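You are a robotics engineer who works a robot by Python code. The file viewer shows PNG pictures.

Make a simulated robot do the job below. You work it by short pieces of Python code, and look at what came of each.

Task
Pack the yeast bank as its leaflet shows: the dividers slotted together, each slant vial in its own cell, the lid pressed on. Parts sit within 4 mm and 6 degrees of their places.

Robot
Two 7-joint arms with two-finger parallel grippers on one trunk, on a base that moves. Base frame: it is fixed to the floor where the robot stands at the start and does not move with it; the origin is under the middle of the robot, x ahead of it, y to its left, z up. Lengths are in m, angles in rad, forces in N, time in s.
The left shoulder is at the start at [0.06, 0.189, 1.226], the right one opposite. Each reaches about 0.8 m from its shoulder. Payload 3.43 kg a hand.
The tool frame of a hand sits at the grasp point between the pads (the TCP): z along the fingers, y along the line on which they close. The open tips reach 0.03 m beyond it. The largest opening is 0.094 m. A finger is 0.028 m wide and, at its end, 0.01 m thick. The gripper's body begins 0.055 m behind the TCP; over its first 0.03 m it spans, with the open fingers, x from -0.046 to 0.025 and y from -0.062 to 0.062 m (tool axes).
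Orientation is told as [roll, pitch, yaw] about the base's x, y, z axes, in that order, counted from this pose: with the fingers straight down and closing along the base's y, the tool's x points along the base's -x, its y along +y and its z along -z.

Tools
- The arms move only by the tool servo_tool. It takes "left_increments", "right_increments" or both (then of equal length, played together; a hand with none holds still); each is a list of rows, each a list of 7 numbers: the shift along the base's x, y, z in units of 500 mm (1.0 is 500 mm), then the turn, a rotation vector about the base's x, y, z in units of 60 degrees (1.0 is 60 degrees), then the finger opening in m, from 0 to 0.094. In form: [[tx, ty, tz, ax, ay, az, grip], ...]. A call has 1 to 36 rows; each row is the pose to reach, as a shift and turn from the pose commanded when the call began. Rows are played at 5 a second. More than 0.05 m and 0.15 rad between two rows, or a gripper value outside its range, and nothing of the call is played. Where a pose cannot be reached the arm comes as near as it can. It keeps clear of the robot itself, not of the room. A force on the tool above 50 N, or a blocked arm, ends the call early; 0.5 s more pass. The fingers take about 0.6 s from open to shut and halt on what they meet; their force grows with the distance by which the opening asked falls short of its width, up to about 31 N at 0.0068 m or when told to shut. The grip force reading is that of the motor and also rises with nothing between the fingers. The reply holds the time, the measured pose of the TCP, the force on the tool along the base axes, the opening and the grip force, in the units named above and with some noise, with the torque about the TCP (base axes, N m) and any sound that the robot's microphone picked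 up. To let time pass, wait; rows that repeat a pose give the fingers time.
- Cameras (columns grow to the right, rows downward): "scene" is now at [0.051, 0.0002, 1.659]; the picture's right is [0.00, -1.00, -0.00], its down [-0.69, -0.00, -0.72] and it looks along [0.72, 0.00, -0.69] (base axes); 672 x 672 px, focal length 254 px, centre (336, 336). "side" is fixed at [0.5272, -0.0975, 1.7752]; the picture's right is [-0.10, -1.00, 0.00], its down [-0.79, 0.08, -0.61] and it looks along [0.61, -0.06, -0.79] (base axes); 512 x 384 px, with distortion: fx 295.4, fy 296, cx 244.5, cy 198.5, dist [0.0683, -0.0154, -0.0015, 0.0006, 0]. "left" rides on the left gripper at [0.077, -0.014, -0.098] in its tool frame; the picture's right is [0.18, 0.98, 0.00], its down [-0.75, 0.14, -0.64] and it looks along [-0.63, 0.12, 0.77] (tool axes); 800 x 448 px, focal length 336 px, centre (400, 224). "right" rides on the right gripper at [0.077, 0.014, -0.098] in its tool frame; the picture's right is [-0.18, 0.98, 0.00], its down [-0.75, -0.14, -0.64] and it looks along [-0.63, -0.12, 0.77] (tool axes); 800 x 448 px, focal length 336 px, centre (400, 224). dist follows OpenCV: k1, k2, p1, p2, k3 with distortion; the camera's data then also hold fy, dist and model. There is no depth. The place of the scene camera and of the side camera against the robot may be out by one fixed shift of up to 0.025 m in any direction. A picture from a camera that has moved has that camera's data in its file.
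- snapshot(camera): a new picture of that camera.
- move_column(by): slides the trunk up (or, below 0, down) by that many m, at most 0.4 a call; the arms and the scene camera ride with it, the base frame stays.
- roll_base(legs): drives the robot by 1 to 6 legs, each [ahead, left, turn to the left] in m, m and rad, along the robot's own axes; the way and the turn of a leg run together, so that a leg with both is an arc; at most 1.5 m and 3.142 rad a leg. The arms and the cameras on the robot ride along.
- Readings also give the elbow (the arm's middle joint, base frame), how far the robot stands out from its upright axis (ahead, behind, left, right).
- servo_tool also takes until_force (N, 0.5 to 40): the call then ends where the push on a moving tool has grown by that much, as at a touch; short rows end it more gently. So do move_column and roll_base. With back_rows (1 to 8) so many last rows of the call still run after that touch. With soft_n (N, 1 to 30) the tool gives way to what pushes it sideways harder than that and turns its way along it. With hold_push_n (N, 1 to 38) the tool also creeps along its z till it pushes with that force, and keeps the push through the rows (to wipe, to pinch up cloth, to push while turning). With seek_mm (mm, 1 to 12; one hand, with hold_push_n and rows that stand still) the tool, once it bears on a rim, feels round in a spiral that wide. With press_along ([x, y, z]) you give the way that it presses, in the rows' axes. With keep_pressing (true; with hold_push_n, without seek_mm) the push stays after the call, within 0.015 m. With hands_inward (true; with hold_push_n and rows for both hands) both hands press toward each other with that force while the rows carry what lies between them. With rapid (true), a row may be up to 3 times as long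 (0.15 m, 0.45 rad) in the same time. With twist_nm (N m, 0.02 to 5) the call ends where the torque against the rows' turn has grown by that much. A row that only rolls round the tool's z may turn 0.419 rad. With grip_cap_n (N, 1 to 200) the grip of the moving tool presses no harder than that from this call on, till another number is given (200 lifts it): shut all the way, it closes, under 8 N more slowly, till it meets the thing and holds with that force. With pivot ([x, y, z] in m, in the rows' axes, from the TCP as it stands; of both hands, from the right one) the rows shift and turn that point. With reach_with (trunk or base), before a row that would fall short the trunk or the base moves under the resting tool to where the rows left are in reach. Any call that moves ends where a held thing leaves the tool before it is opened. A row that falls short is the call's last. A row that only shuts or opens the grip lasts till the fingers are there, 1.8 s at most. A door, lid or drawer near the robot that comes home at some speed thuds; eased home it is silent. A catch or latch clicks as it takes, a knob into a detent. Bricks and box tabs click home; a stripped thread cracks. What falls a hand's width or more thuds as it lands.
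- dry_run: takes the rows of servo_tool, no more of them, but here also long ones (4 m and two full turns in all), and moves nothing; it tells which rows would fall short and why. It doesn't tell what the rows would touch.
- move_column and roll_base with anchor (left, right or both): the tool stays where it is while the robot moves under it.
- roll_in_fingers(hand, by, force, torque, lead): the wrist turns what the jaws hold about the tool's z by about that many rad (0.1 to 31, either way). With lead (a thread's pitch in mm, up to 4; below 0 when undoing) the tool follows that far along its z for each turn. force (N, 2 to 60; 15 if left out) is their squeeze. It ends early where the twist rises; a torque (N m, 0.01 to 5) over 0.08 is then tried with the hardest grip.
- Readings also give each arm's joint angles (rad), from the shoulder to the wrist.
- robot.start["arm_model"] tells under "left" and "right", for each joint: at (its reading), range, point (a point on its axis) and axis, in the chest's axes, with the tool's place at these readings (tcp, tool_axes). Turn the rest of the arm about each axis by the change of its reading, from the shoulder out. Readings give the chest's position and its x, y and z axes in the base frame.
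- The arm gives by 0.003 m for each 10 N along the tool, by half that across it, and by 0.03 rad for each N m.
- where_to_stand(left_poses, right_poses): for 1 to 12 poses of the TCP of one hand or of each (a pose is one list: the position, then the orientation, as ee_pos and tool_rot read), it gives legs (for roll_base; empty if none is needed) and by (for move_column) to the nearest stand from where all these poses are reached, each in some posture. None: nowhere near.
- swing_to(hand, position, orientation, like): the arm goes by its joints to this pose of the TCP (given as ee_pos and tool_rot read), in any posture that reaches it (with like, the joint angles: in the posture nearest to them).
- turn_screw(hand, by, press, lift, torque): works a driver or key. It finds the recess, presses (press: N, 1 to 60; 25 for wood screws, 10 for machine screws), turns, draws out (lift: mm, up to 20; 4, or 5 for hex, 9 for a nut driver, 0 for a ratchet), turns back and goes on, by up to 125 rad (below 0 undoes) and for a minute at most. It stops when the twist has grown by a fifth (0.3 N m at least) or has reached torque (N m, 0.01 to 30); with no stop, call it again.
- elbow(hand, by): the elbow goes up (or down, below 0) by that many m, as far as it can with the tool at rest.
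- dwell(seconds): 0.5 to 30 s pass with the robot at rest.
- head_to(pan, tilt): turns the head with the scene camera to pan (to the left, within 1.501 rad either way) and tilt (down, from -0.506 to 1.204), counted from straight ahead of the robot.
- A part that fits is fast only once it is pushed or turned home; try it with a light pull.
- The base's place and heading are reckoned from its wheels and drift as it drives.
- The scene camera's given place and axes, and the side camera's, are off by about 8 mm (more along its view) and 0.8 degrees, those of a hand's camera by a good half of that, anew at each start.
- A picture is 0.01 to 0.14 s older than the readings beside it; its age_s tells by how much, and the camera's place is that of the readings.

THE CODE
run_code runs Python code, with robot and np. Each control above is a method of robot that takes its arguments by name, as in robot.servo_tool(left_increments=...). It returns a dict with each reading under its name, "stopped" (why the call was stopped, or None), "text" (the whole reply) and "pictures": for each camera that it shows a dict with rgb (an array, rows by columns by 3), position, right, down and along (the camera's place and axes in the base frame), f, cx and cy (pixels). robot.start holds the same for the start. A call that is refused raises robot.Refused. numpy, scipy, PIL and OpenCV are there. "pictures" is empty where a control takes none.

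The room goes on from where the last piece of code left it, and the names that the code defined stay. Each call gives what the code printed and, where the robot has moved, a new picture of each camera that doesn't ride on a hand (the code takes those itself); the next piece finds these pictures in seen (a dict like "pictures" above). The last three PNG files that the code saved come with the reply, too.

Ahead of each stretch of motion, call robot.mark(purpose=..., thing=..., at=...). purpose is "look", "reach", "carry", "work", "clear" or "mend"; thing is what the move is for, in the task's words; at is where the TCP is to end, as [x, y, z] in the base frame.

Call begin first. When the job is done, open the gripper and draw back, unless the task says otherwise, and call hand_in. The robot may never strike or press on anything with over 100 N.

Request:
begin()

```text
The code runs in /workdir/runs/start0.
time_s: 0.0
left_ee_pos: [0.4444, 0.1896, 1.0903]
left_tool_rot: [0.0, 0.001, 0.001]
left_contact_force: [-0.9, 0.5, 0.2]
left_torque: [-0.01, -0.02, -0.01]
left_gripper_width: 0.0937
left_finger_force: 0.1
left_joint angles: [0.003, 0.351, 0.307, 1.773, 0.0, 0.709, -0.003]
left_elbow: [0.241, 0.1861, 1.4811]
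right_ee_pos: [0.4392, -0.2313, 1.0188]
right_tool_rot: [0.002, 0.002, 0.0]
right_contact_force: [0.0, 0.7, 0.2]
right_torque: [0.02, -0.01, -0.02]
right_gripper_width: 0.0942
right_finger_force: 0.1
right_joint angles: [0.112, 0.539, 0.272, 1.833, 0.0, 0.497, -0.112]
right_elbow: [0.2755, -0.2116, 1.4458]
trunk travel left (down, up): [-0.798, 0.192]
robot x, y, heading: [0.0011, 0.0029, 0.002]
stands out: [0.49, 0.23, 0.254, 0.293]
chest position: [0.0024, 0.0005, 1.2256]
chest axes: [[1.0, 0.0, -0.0018], [0.0, 1.0, 0.0001], [0.0018, -0.0001, 1.0]]
head pan, tilt: [0.003, 0.763]
at 0 s; pictures: scene, side
```

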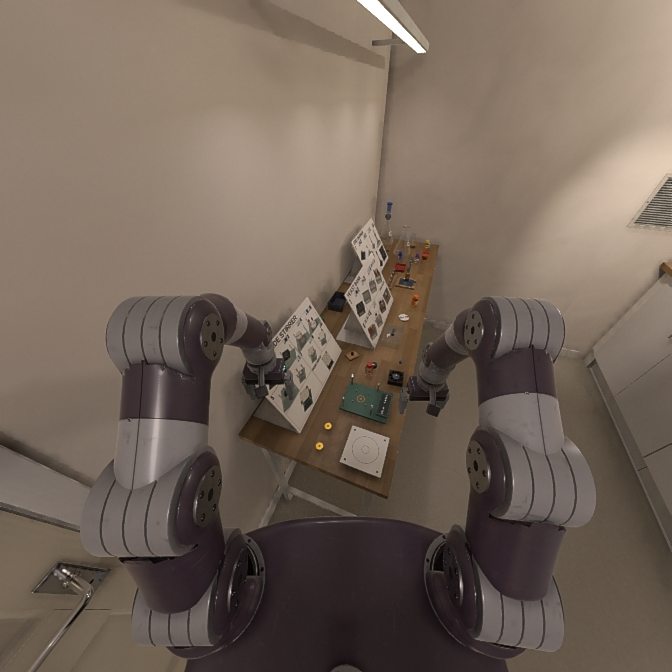

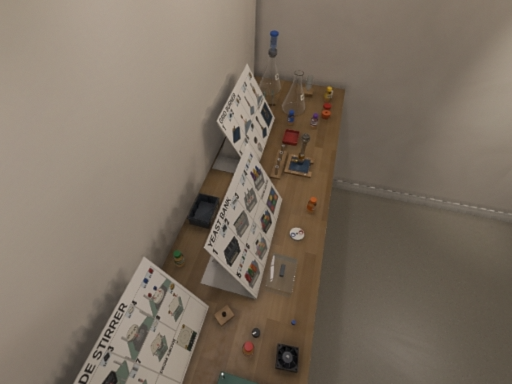

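```python
from PIL import Image
import cv2, os
print(robot.start.keys())
P=robot.start['pictures']
for k,v in P.items():
    print(k,{a:(b if a!='rgb' else b.shape) for a,b in v.items()})
def crop(p,box,s,name):
    im=Image.fromarray(p['rgb'] if isinstance(p,dict) else p).crop(box)
    im=im.resize((int(im.width*s),int(im.height*s)),Image.LANCZOS); im.save(name)
crop(P['side'],(150,20,370,384),4,'a.png')
crop(P['scene'],(230,190,460,510),4,'b.png')
print(robot.start['arm_model'])
```

```text
dict_keys(['stopped', 'text', 'time_s', 'left_ee_pos', 'left_tool_rot', 'left_contact_force', 'left_torque', 'left_gripper_width', 'left_finger_force', 'left_joint angles', 'left_elbow', 'right_ee_pos', 'right_tool_rot', 'right_contact_force', 'right_torque', 'right_gripper_width', 'right_finger_force', 'right_joint angles', 'right_elbow', 'trunk travel left (down, up)', 'robot x, y, heading', 'stands out', 'chest position', 'chest axes', 'head pan, tilt', 'pictures', 'arm_model'])
scene {'position': array([5.100e-02, 2.000e-04, 1.659e+00]), 'right': array([ 3.5e-03, -1.0e+00, -1.0e-04]), 'down': array([-0.6923, -0.0023, -0.7216]), 'along': array([ 0.7216,  0.0026, -0.6923]), 'f': 253.6, 'cx': 336.0, 'cy': 336.0, 'age_s': 0.11, 'rgb': (672, 672, 3)}
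right {'position': array([ 0.3619, -0.2173,  1.1171]), 'right': array([0.1839, 0.9829, 0.    ]), 'down': array([ 0.7548, -0.1412,  0.6406]), 'along': array([ 0.6297, -0.1178, -0.7679]), 'f': 335.6, 'cx': 400.0, 'cy': 224.0, 'age_s': 0.128, 'rgb': (448, 800, 3)}
left {'position': array([0.3669, 0.1753, 1.1888]), 'right': array([-1.847e-01,  9.828e-01,  1.000e-04]), 'down': array([0.7548, 0.1418, 0.6404]), 'along': array([ 0.6294,  0.1183, -0.7681]), 'f': 335.6, 'cx': 400.0, 'cy': 224.0, 'age_s': 0.121, 'rgb': (448, 800, 3)}
side {'position': array([ 0.5272, -0.0975,  1.7752]), 'right': array([-0.098 , -0.9952,  0.    ]), 'down': array([-0.7875,  0.0775, -0.6115]), 'along': array([ 0.6085, -0.0599, -0.7913]), 'f': 295.4, 'cx': 244.5, 'cy': 198.5, 'fy': 296.0, 'dist': array([ 0.0683, -0.0154, -0.0015,  0.0006,  0.    ]), 'model': 'radial', 'age_s': 0.097, 'rgb': (384, 512, 3)}
{'left': {'at': [0.00419, 0.35151, 0.30735, 1.77291, 0.0, 0.70913, -0.00436], 'range': [[-2.25147, 2.25147], [-0.31416, 2.70526], [-0.45379, 1.65806], [0.03491, 2.56563], [-2.86234, 2.86234], [-2.00713, 0.95993], [-3.00197, 3.00197]], 'point': [[0.058, 0.189, -0.0995], [0.0578, 0.189, 0.0005], [0.1122, 0.1892, 0.1496], [0.2366, 0.1898, 0.2542], [0.3194, 0.1901, 0.2113], [0.4395, 0.1906, 0.072], [0.4397, 0.1906, 0.002]], 'axis': [[-0.0018, 0.0001, 1.0], [-0.0043, 1.0, -0.0001], [-0.0043, 1.0, -0.0001], [-0.0043, 1.0, -0.0001], [-0.653, -0.0027, 0.7573], [-0.0042, 1.0, -0.0001], [-0.0025, 0.0001, 1.0]], 'slides': [False, False, False, False, False, False, False], 'tcp': [0.44, 0.1906, -0.133], 'tool_axes': [[-1.0, 0.0001, -0.0025], [0.0001, 1.0, -0.0001], [0.0025, -0.0001, -1.0]]}, 'right': {'at': [0.11118, 0.53896, 0.27175, 1.83242, 0.0, 0.49759, -0.11135], 'range': [[-2.25147, 2.25147], [-0.31416, 2.70526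], [-0.45379, 1.65806], [0.03491, 2.56563], [-2.86234, 2.86234], [-2.00713, 0.95993], [-3.00197, 3.00197]], 'point': [[0.058, -0.1887, -0.0995], [0.0578, -0.1887, 0.0005], [0.1385, -0.1977, 0.1369], [0.2765, -0.2131, 0.2214], [0.348, -0.2211, 0.1621], [0.4357, -0.2309, 0.0007], [0.4358, -0.2309, -0.0693]], 'axis': [[0.0018, -0.0001, -1.0], [0.111, 0.9938, 0.0001], [0.111, 0.9938, 0.0001], [0.111, 0.9938, 0.0001], [0.4767, -0.0532, -0.8774], [0.111, 0.9938, 0.0001], [0.0026, -0.0002, -1.0]], 'slides': [False, False, False, False, False, False, False], 'tcp': [0.4362, -0.2309, -0.2043], 'tool_axes': [[-1.0, -0.0001, -0.0026], [-0.0001, 1.0, -0.0002], [0.0026, -0.0002, -1.0]]}}
at 0 s; pictures: a.png, b.png
```

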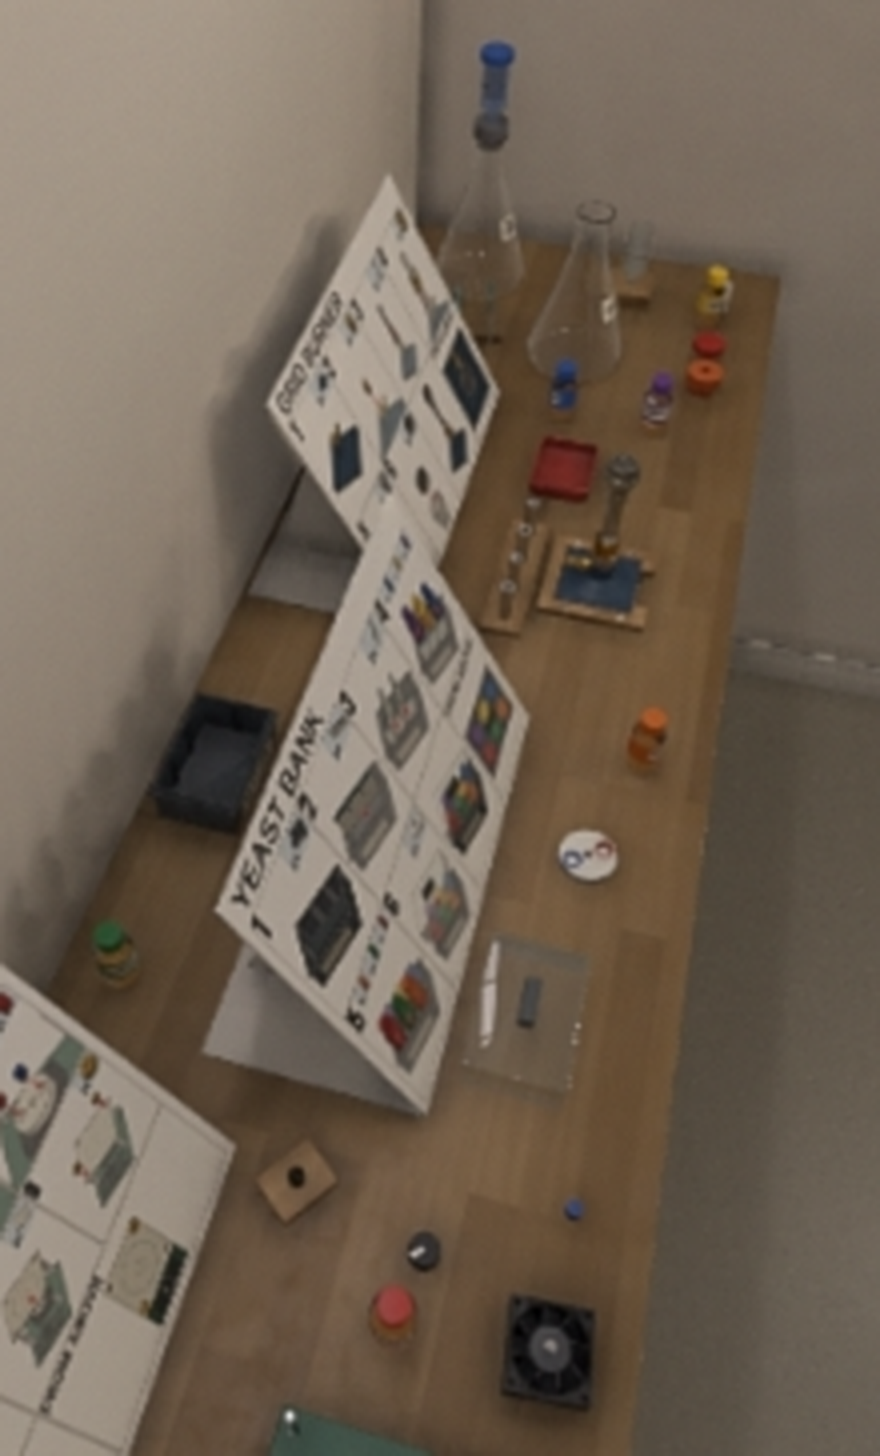

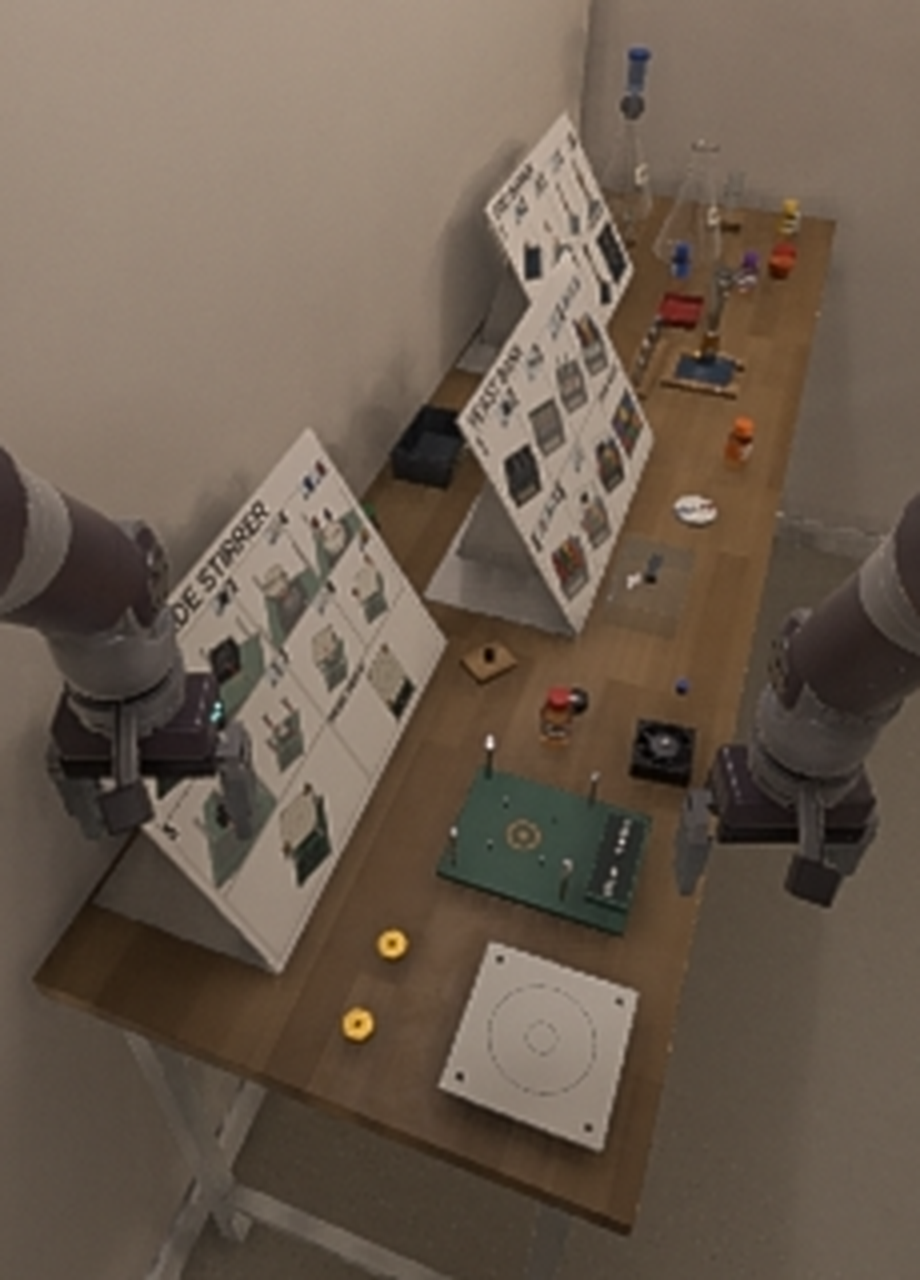

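```python
def ray(p,u,v):
    if 'dist' in p and p.get('dist') is not None:
        K=np.array([[p['f'],0,p['cx']],[0,p.get('fy',p['f']),p['cy']],[0,0,1.]])
        x,y=cv2.undistortPoints(np.array([[[u,v]]],float),K,np.array(p['dist'],float))[0,0]
    else:
        x=(u-p['cx'])/p['f']; y=(v-p['cy'])/p['f']
    d=np.array(p['along'])+x*np.array(p['right'])+y*np.array(p['down'])
    return np.array(p['position'],float),d/np.linalg.norm(d)
def onz(p,u,v,z):
    o,d=ray(p,u,v); return o+d*(z-o[2])/d[2]
def tri(obs):
    A=np.zeros((3,3));b=np.zeros(3);R=[]
    for p,u,v in obs:
        o,d=ray(p,u,v);M=np.eye(3)-np.outer(d,d);A+=M;b+=M@o;R.append((o,M))
    x=np.linalg.solve(A,b)
    return x,[round(float(np.linalg.norm(M@(x-o))),4) for o,M in R]
def proj(p,X):
    X=np.atleast_2d(np.array(X,float))-np.array(p['position'])
    x=X@np.array(p['right']);y=X@np.array(p['down']);z=X@np.array(p['along'])
    x=x/z;y=y/z
    if 'dist' in p and p.get('dist') is not None:
        k1,k2,p1,p2,k3=p['dist'];r2=x*x+y*y;c=1+k1*r2+k2*r2*r2+k3*r2**3
        x,y=x*c+2*p1*x*y+p2*(r2+2*x*x),y*c+p1*(r2+2*y*y)+2*p2*x*y
    return np.c_[p['cx']+p['f']*x,p['cy']+p.get('fy',p['f'])*y]
np.set_printoptions(precision=4,suppress=True,linewidth=160)
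S=P['side'];C=P['scene']
def a2(u,v):return (150+u/4,20+v/4)
def b2(u,v):return (230+u/4,190+v/4)
pairs={'far right corner':((780,277),(836,221)),'leaf near bottom':((427,1112),(577,635)),'leaf far bottom':((529,715),(655,436)),'leaf near top':((217,910),(457,421)),
'blue bit':((574,1209),(682,687)),'disc':((588,855),(696,510)),'orange cap':((653,719),(743,426)),'red cap':((395,1303),(559,697)),'fan':((549,1347),(665,741)),'yellow cap':((717,273),(791,204)),'blue cap':((566,369),(682,248)),'purple cap':((663,381),(752,257)),
'peg':((296,1175),(489,654)),'lid handle':((530,1001),(653,567)),'airlock top':((497,52),(639,53)),'flask mouth':((596,211),(706,147)),'leaf3 near top':((267,405),(485,208)),'leaf3 far top':((388,176),(567,114)),'leaf1 far bottom':((236,1147),(448,643)),'leaf back near':((203,1053),(426,597))}
for k,(a,b) in pairs.items():
    print(k,*tri([(S,*a2(*a)),(C,*b2(*b))]))
Image.fromarray(P['left']['rgb'][::-1,::-1]).resize((1600,896),Image.LANCZOS).save('a.png')
Image.fromarray(P['right']['rgb'][::-1,::-1]).resize((1600,896),Image.LANCZOS).save('b.png')
```

```text
far right corner [ 2.0531 -0.8366  0.765 ] [0.0061, 0.0061]
leaf near bottom [ 0.8608 -0.1727  0.8009] [0.0019, 0.0019]
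leaf far bottom [ 1.265  -0.3302  0.7935] [0.001, 0.001]
leaf near top [ 0.9227 -0.0286  1.0565] [0.0022, 0.0022]
blue bit [ 0.7728 -0.276   0.8121] [0.0025, 0.0025]
disc [ 1.0882 -0.3547  0.8008] [0.0011, 0.0011]
orange cap [ 1.2023 -0.4328  0.8551] [0.0011, 0.0011]
red cap [ 0.7092 -0.1301  0.8712] [0.003, 0.003]
fan [ 0.678  -0.2358  0.8405] [0.0036, 0.0036]
yellow cap [ 1.9624 -0.7021  0.8385] [0.0049, 0.0049]
blue cap [ 1.7849 -0.4606  0.8332] [0.0035, 0.0035]
purple cap [ 1.74   -0.5749  0.8384] [0.0036, 0.0036]
peg [ 0.8162 -0.0656  0.8178] [0.0042, 0.0042]
lid handle [ 0.9287 -0.2655  0.8457] [0.0011, 0.0011]
airlock top [ 2.1853 -0.4147  1.0398] [0.0052, 0.0052]
flask mouth [ 1.9375 -0.5115  0.9543] [0.0045, 0.0045]
leaf3 near top [ 1.4889 -0.0827  1.0348] [0.0004, 0.0004]
leaf3 far top [ 1.9557 -0.2505  1.0052] [0.0001, 0.0001]
leaf1 far bottom [ 0.8467 -0.0194  0.8034] [0.0053, 0.0053]
leaf back near [0.93   0.0068 0.796 ] [0.0061, 0.0061]
at 0 s; pictures: a.png, b.png
```

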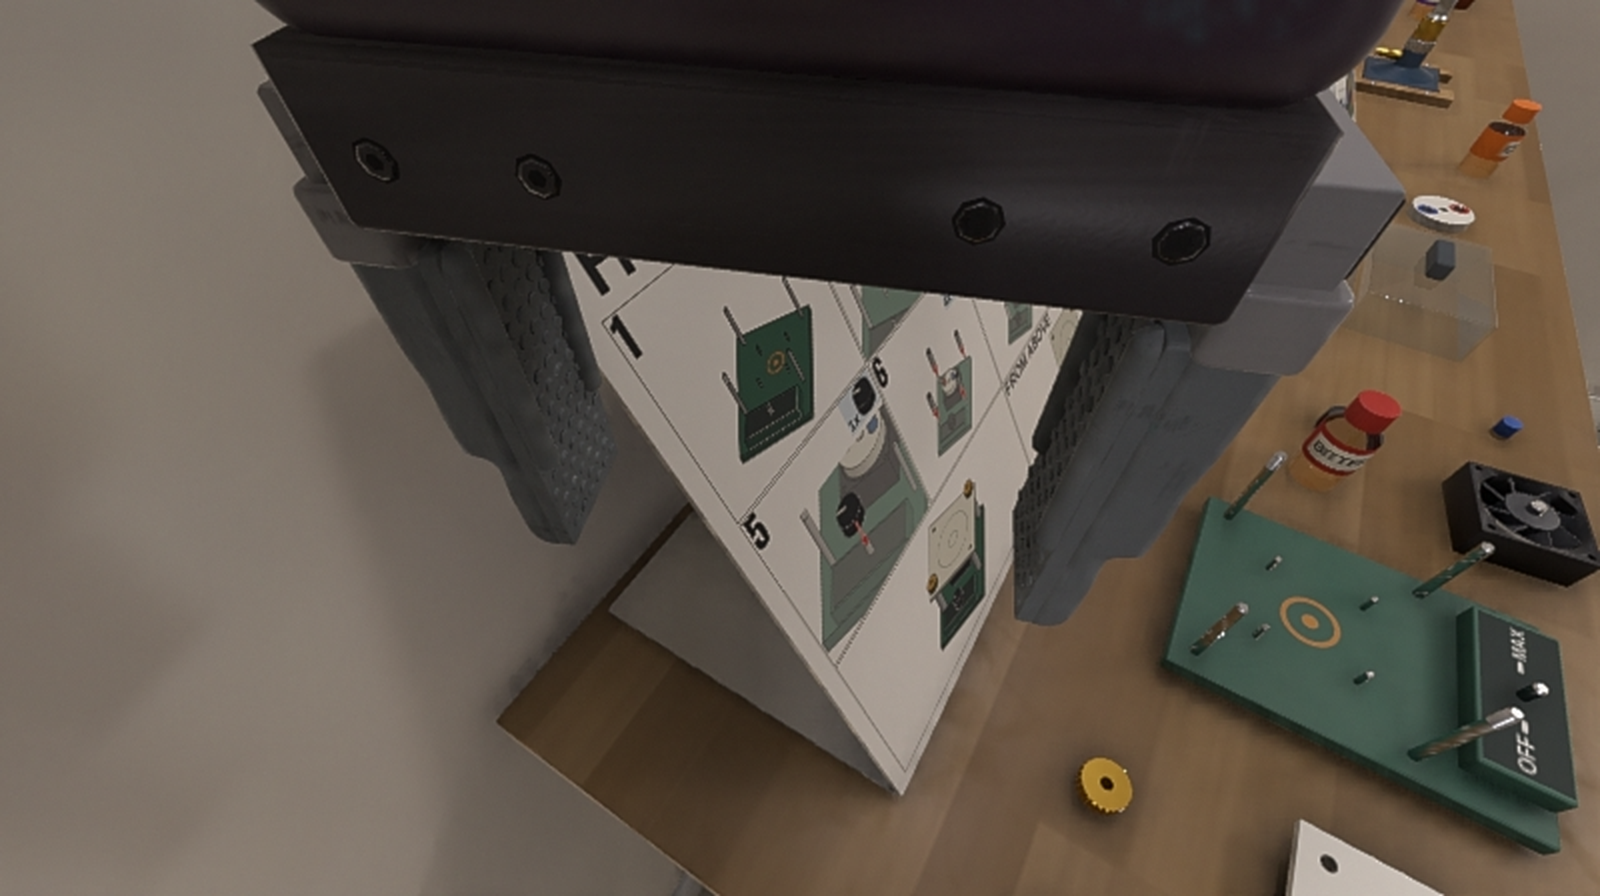

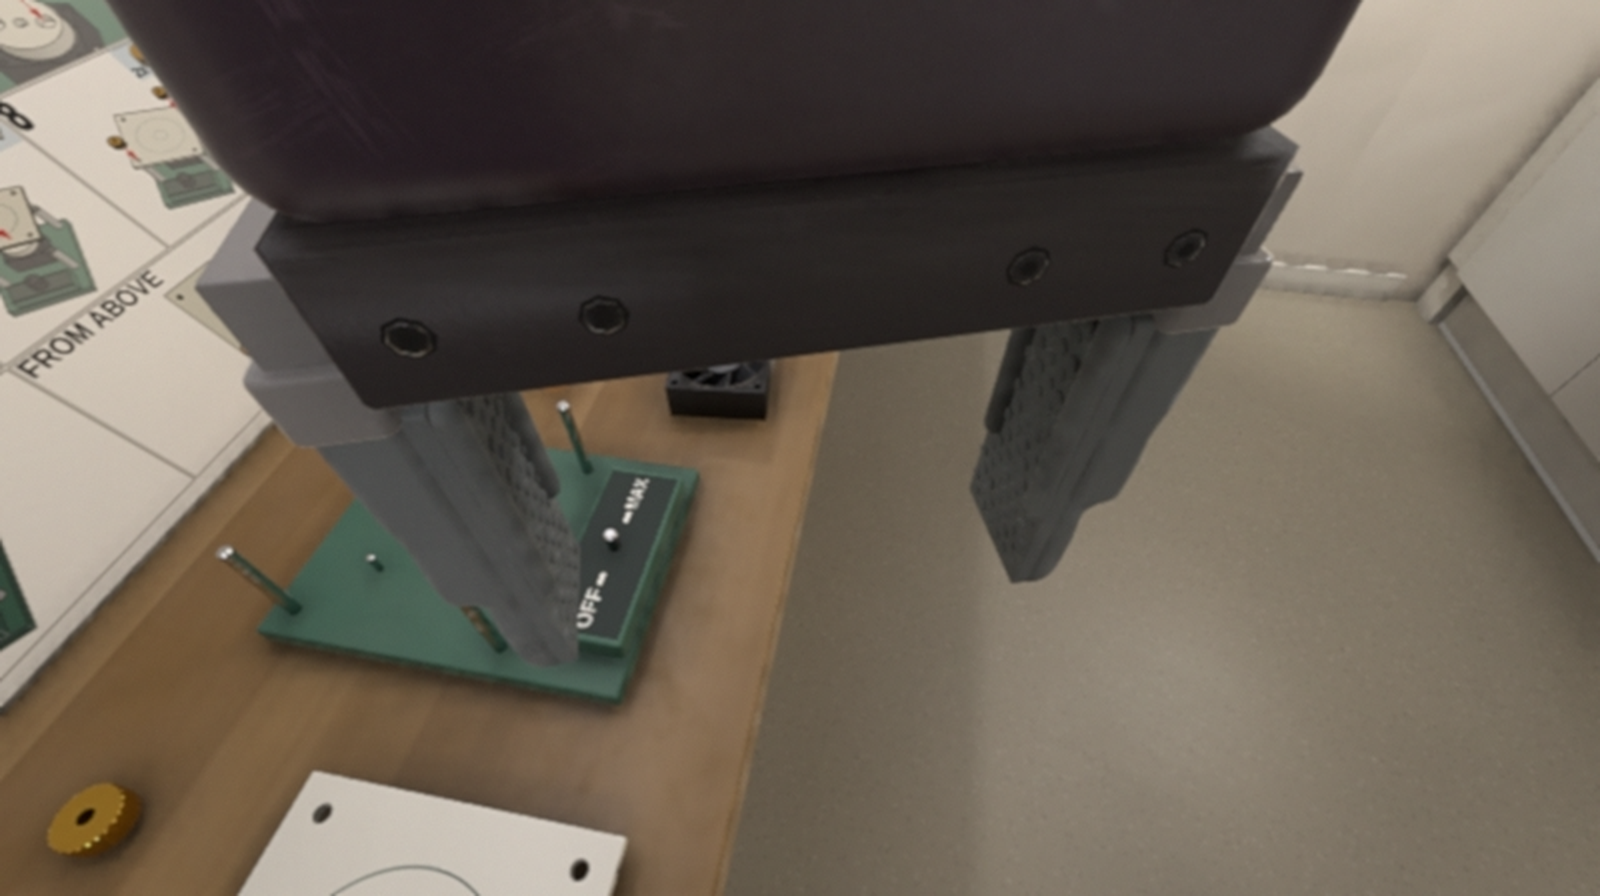

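```python
L=P['left'];Rr=P['right']
def h2(u,v): return (800-u/2,448-v/2)
print('nut',tri([(L,*h2(1106,783)),(Rr,*h2(86,817)),(C,*b2(392,943))]))
print('nut',tri([(L,*h2(1106,783)),(Rr,*h2(86,817))]))
print('plate corner',tri([(L,*h2(1300,821)),(Rr,*h2(316,772)),(C,*b2(492,944))]))
print('plate corner',tri([(L,*h2(1300,821)),(Rr,*h2(316,772))]))
print('tbl corner',tri([(L,*h2(497,721)),(C,*b2(34,977))]))
print('leaf corner',tri([(L,*h2(902,795)),(C,*b2(279,972))]))
for n,uv in dict(nl=(34,977),nr=(633,1226),fr=(836,221),mr=(780,515)).items(): print(n,onz(C,*b2(*uv),0.8))
for uv in [(345,89),(333,180),(308,383),(256,75),(162,268)]: print(uv,onz(S,*uv,0.8))
print('floor')
for uv in [(337,189),(510,221)]: print(uv,onz(S,*uv,0))
for uv in [(428,324),(585,359),(671,520),(640,460)]: print(uv,onz(C,*uv,0))
```

```text
nut (array([0.4717, 0.0376, 0.8283]), [0.0084, 0.0056, 0.0086])
nut (array([0.4732, 0.0433, 0.8281]), [0.0051, 0.0051])
plate corner (array([ 0.4701, -0.0484,  0.8324]), [0.0081, 0.0059, 0.0092])
plate corner (array([ 0.4719, -0.0428,  0.833 ]), [0.0048, 0.0048])
tbl corner (array([0.4482, 0.3455, 0.818 ]), [0.011, 0.011])
leaf corner (array([0.4705, 0.1343, 0.7665]), [0.0013, 0.0013])
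nl [0.4506 0.3415 0.8   ]
nr [ 0.2634 -0.153   0.8   ]
fr [ 1.9719 -0.7967  0.8   ]
mr [ 1.0792 -0.4648  0.8   ]
(345, 89) [ 2.0039 -0.8185  0.8   ]
(333, 180) [ 1.3402 -0.5645  0.8   ]
(308, 383) [ 0.6178 -0.283   0.8   ]
(256, 75) [ 2.2066 -0.3325  0.8   ]
(162, 268) [0.9992 0.1469 0.8   ]
floor
(337, 189) [ 1.914  -0.9525  0.    ]
(510, 221) [ 1.5159 -2.0311  0.    ]
(428, 324) [ 1.9556 -0.9074  0.    ]
(585, 359) [ 1.5007 -2.144   0.    ]
(671, 520) [ 0.3565 -1.8008  0.    ]
(640, 460) [ 0.6657 -1.9001  0.    ]
at 0 s; pictures: none, as the robot has not moved
```

```python
O=np.array([0.2634,-0.153]);ang=np.radians(-20.7)
U=np.array([np.cos(ang),np.sin(ang)]);V=np.array([-U[1],U[0]])
def tuv(X): X=np.array(X);return np.array([(X[:2]-O)@U,(X[:2]-O)@V,X[2] if len(X)>2 else 0])
def wxy(u,v,z=0): return np.r_[O+u*U+v*V,z]
def avg(cam,n=8):
    ims=[]
    for i in range(n):
        r=robot.snapshot(camera=cam); p=r['pictures'][cam]; ims.append(p['rgb'].astype(float))
    p=dict(p);p['rgbf']=np.mean(ims,0);p['rgb']=p['rgbf'].round().astype(np.uint8);p['r']={k:v for k,v in r.items() if k!='pictures'}
    return p
S0=avg('side');C0=avg('scene')
print(S0['r'])
for n,(uv,z) in dict(box_nl=((153,783),.85),box_nr=((243,797),.85),box_fl=((195,694),.85),box_fr=((277,709),.85),green=((108,935),.865),red=((395,1303),.865),orange=((653,719),.865),yellow=((717,273),.865),blue=((566,369),.865),purple=((663,381),.865),lid=((530,1001),.85),
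  l2nb=((427,1112),.8),l2fb=((529,715),.8),l2nt=((217,910),1.056),l2ft=((388,497),1.056),l3nt=((267,405),1.056),l3ft=((388,176),1.056),divA=((636,290),.81),divB=((487,325),.81),disc=((588,855),.81),burner=((600,585),.81)).items():
    print(n,tuv(onz(S,*a2(*uv),z)))
crop(S0,(160,170,260,310),9,'a.png')
crop(S0,(245,50,355,150),10,'b.png')
src=np.float32([a2(217,910),a2(388,497),a2(529,715),a2(427,1112)])-0.5
H=cv2.getPerspectiveTransform(src,np.float32([[0,0],[1300,0],[1300,900],[0,900]]))
Image.fromarray(cv2.warpPerspective(S0['rgb'],H,(1300,900),flags=cv2.INTER_LANCZOS4)).save('c.png')
```

```text
{'stopped': None, 'text': 'taken', 'taken': ''}
box_nl [0.7827 0.515  0.85  ]
box_nr [0.7897 0.4279 0.85  ]
box_fl [0.8941 0.5146 0.85  ]
box_fr [0.8974 0.4295 0.85  ]
green [0.6186 0.4875 0.865 ]
red [0.4098 0.1822 0.865 ]
orange [0.9694 0.0699 0.865 ]
yellow [1.7419 0.0838 0.865 ]
blue [1.4889 0.2432 0.865 ]
purple [1.4948 0.1244 0.865 ]
lid [0.6599 0.1311 0.85  ]
l2nb [0.5659 0.1947 0.8   ]
l2fb [0.9943 0.1891 0.8   ]
l2nt [0.5728 0.3518 1.056 ]
l2ft [1.002  0.3447 1.056 ]
l3nt [1.0959 0.4892 1.056 ]
l3ft [1.5258 0.4832 1.056 ]
divA [1.765  0.1849 0.81  ]
divB [1.6335 0.3698 0.81  ]
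disc [0.8368 0.1044 0.81  ]
burner [1.1883 0.1461 0.81  ]
at 0 s; pictures: a.png, b.png, c.png
```

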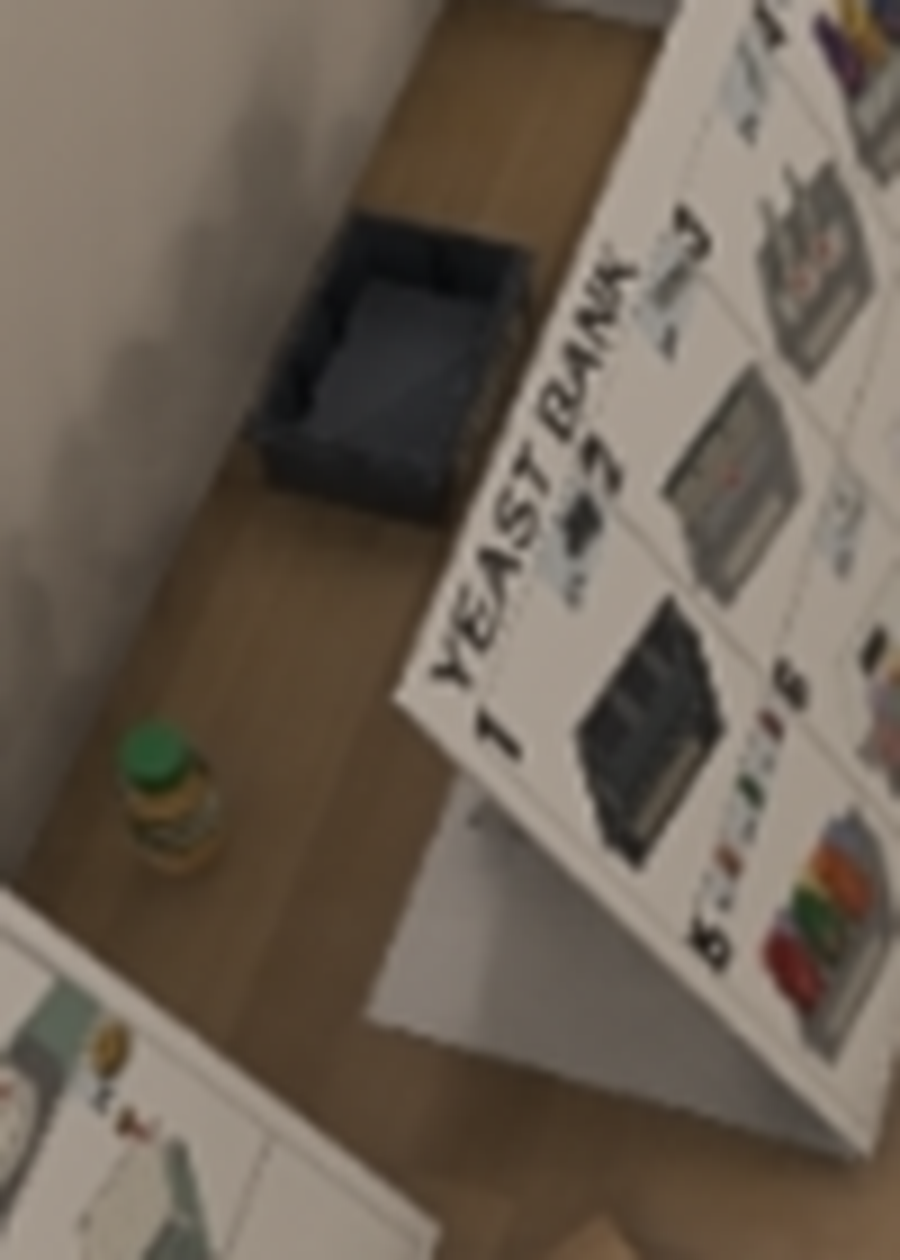

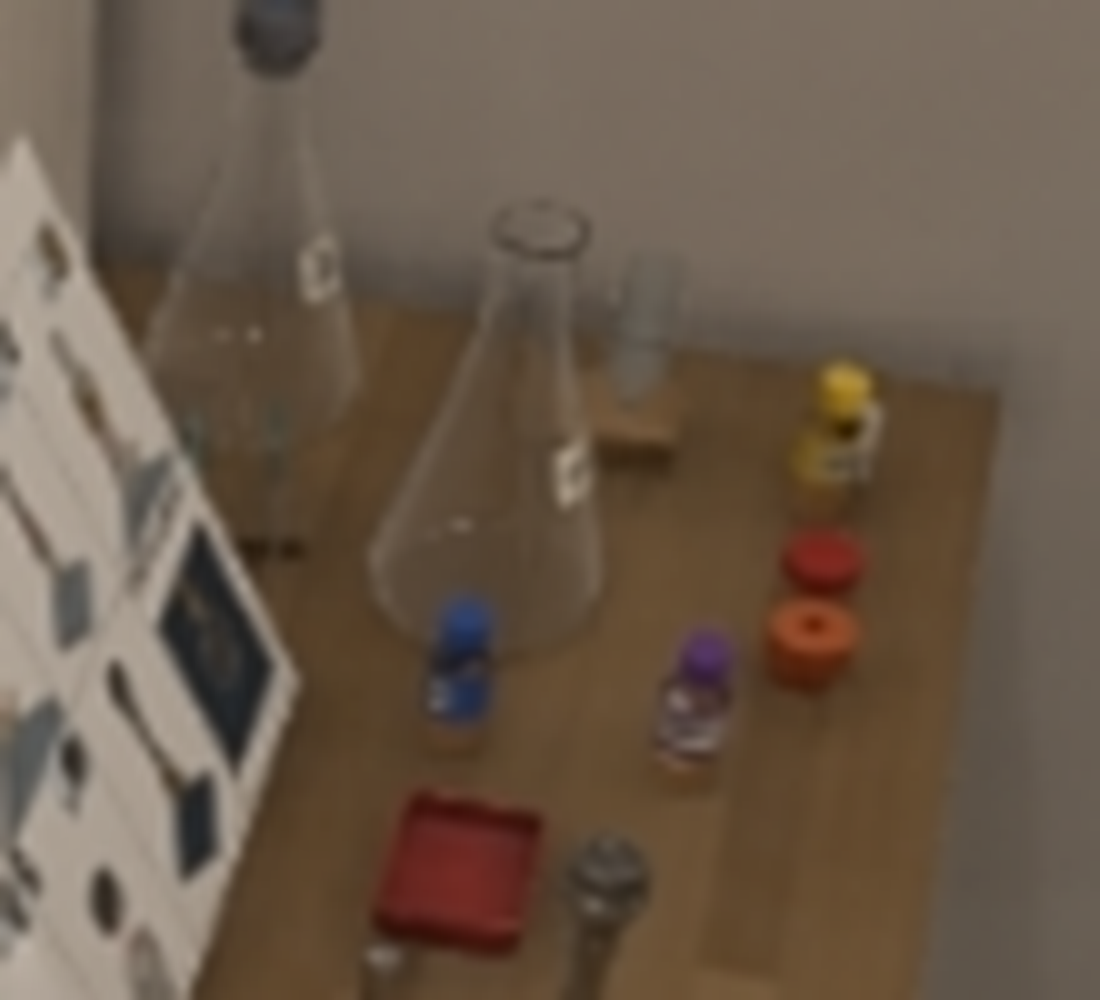

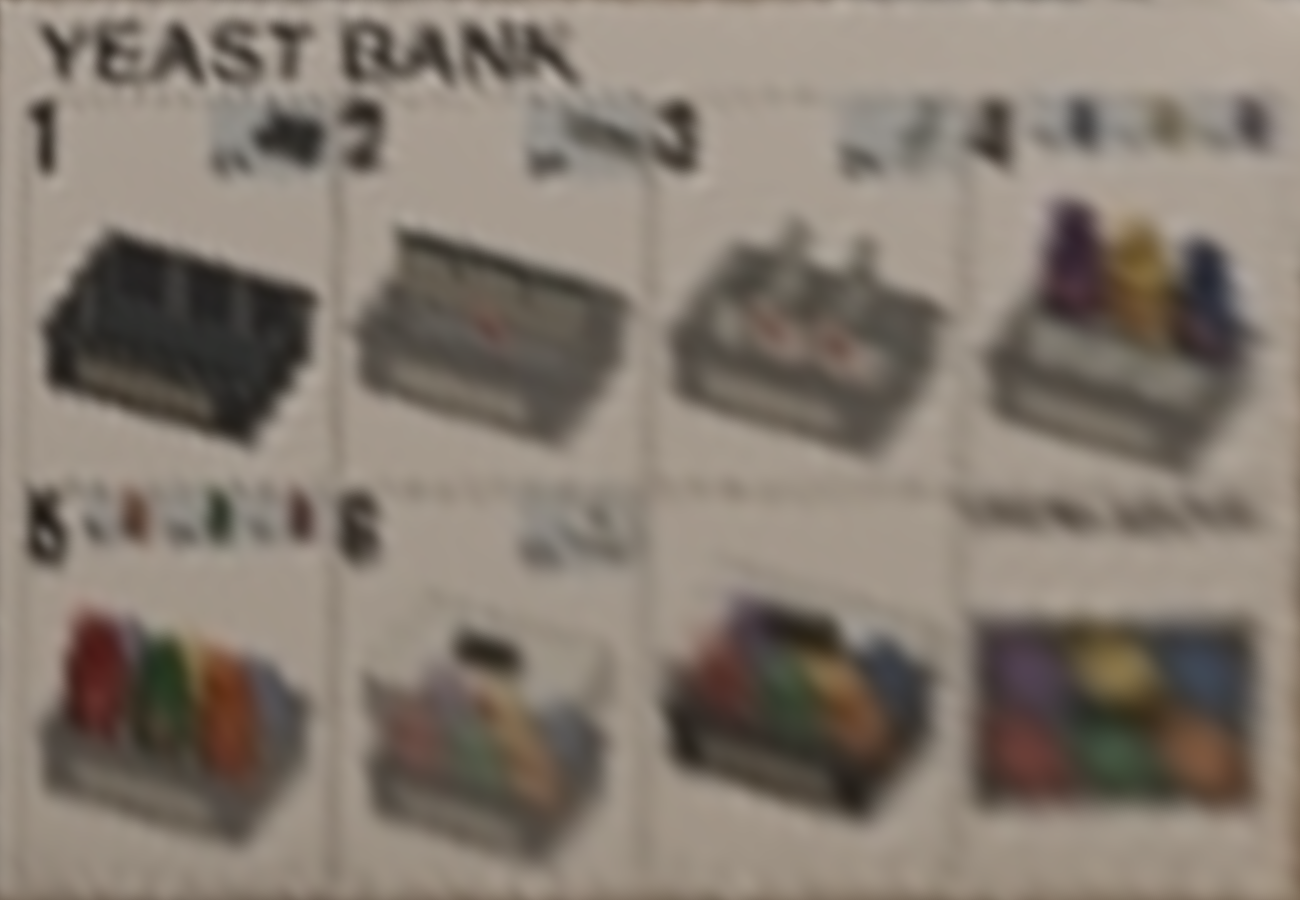

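```python
def leg(pose,goal):
    x,y,h=pose;gx,gy,gh=goal;th=gh-h
    d=np.array([[np.cos(h),np.sin(h)],[-np.sin(h),np.cos(h)]])@np.array([gx-x,gy-y])
    if abs(th)>1e-4:
        Vm=np.array([[np.sin(th),-(1-np.cos(th))],[1-np.cos(th),np.sin(th)]])/th
        d=np.linalg.solve(Vm,d)
    return [float(d[0]),float(d[1]),float(th)]
HD=ang+np.pi/2
robot.mark(purpose='reach',thing='yeast bank parts on the bench',at=[float(a) for a in wxy(0.84,0.0,1.09)])
g1=[*wxy(-0.29,-0.42)[:2],0.25]
r=robot.roll_base(legs=[leg(robot.start['robot x, y, heading'],g1)])
print(g1,r['robot x, y, heading'],r['stopped'])
if r['stopped'] is None and np.linalg.norm(np.array(r['robot x, y, heading'][:2])-g1[:2])<0.03:
    g2=[*wxy(1.03,-0.45)[:2],HD]
    r=robot.roll_base(legs=[leg(r['robot x, y, heading'],g2)])
    print(g2)
print(r['text'])
```

```text
[np.float64(-0.15633820332794945), np.float64(-0.4433787882525597), 0.25] [-0.1544, -0.4344, 0.238] None
[np.float64(1.0678436720540978), np.float64(-0.9380289029660752), np.float64(1.2095131716320704)]
time_s: 9.9
left_ee_pos: [1.0298, -0.4299, 1.0905]
left_tool_rot: [-0.002, 0.0, 1.183]
left_contact_force: [-0.3, 0.0, 0.3]
left_torque: [-0.01, -0.02, -0.02]
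left_gripper_width: 0.0937
left_finger_force: 0.0
left_joint angles: [0.003, 0.353, 0.307, 1.772, 0.0, 0.71, -0.003]
left_elbow: [0.9548, -0.62, 1.4816]
right_ee_pos: [1.4199, -0.5924, 1.0198]
right_tool_rot: [-0.001, 0.0, 1.186]
right_contact_force: [-0.2, -0.1, 0.0]
right_torque: [-0.04, 0.01, 0.03]
right_gripper_width: 0.0942
right_finger_force: 0.1
right_joint angles: [0.112, 0.539, 0.271, 1.833, 0.0, 0.499, -0.112]
right_elbow: [1.3444, -0.7361, 1.4462]
trunk travel left (down, up): [-0.798, 0.192]
robot x, y, heading: [1.0361, -0.9128, 1.189]
stands out: [0.49, 0.252, 0.266, 0.293]
chest position: [1.0406, -0.9103, 1.2261]
chest axes: [[0.3759, 0.9267, -0.0018], [-0.9267, 0.3759, -0.0004], [0.0003, 0.0018, 1.0]]
head pan, tilt: [0.003, 0.763]
cut short: leg 1
at 10 s; pictures: scene, side
```

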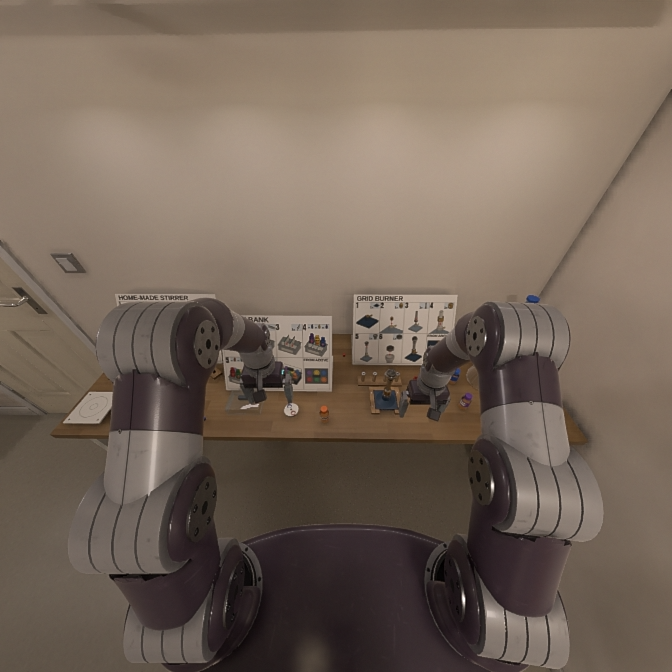

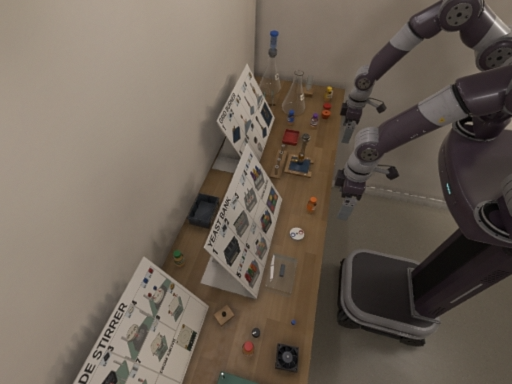

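```python
print(r['stopped'],r.get('cut short'))
last=r
C1=avg('scene');L1=avg('left');R1=avg('right');S1=avg('side')
def hshow(p,name,s=2):
    Image.fromarray(p['rgb'][::-1,::-1]).resize((int(800*s),int(448*s)),Image.LANCZOS).save(name)
crop(C1,(190,280,490,450),5.5,'a.png')
hshow(L1,'b.png');hshow(R1,'c.png')
```

```text
None leg 1
at 10 s; pictures: a.png, b.png, c.png
```

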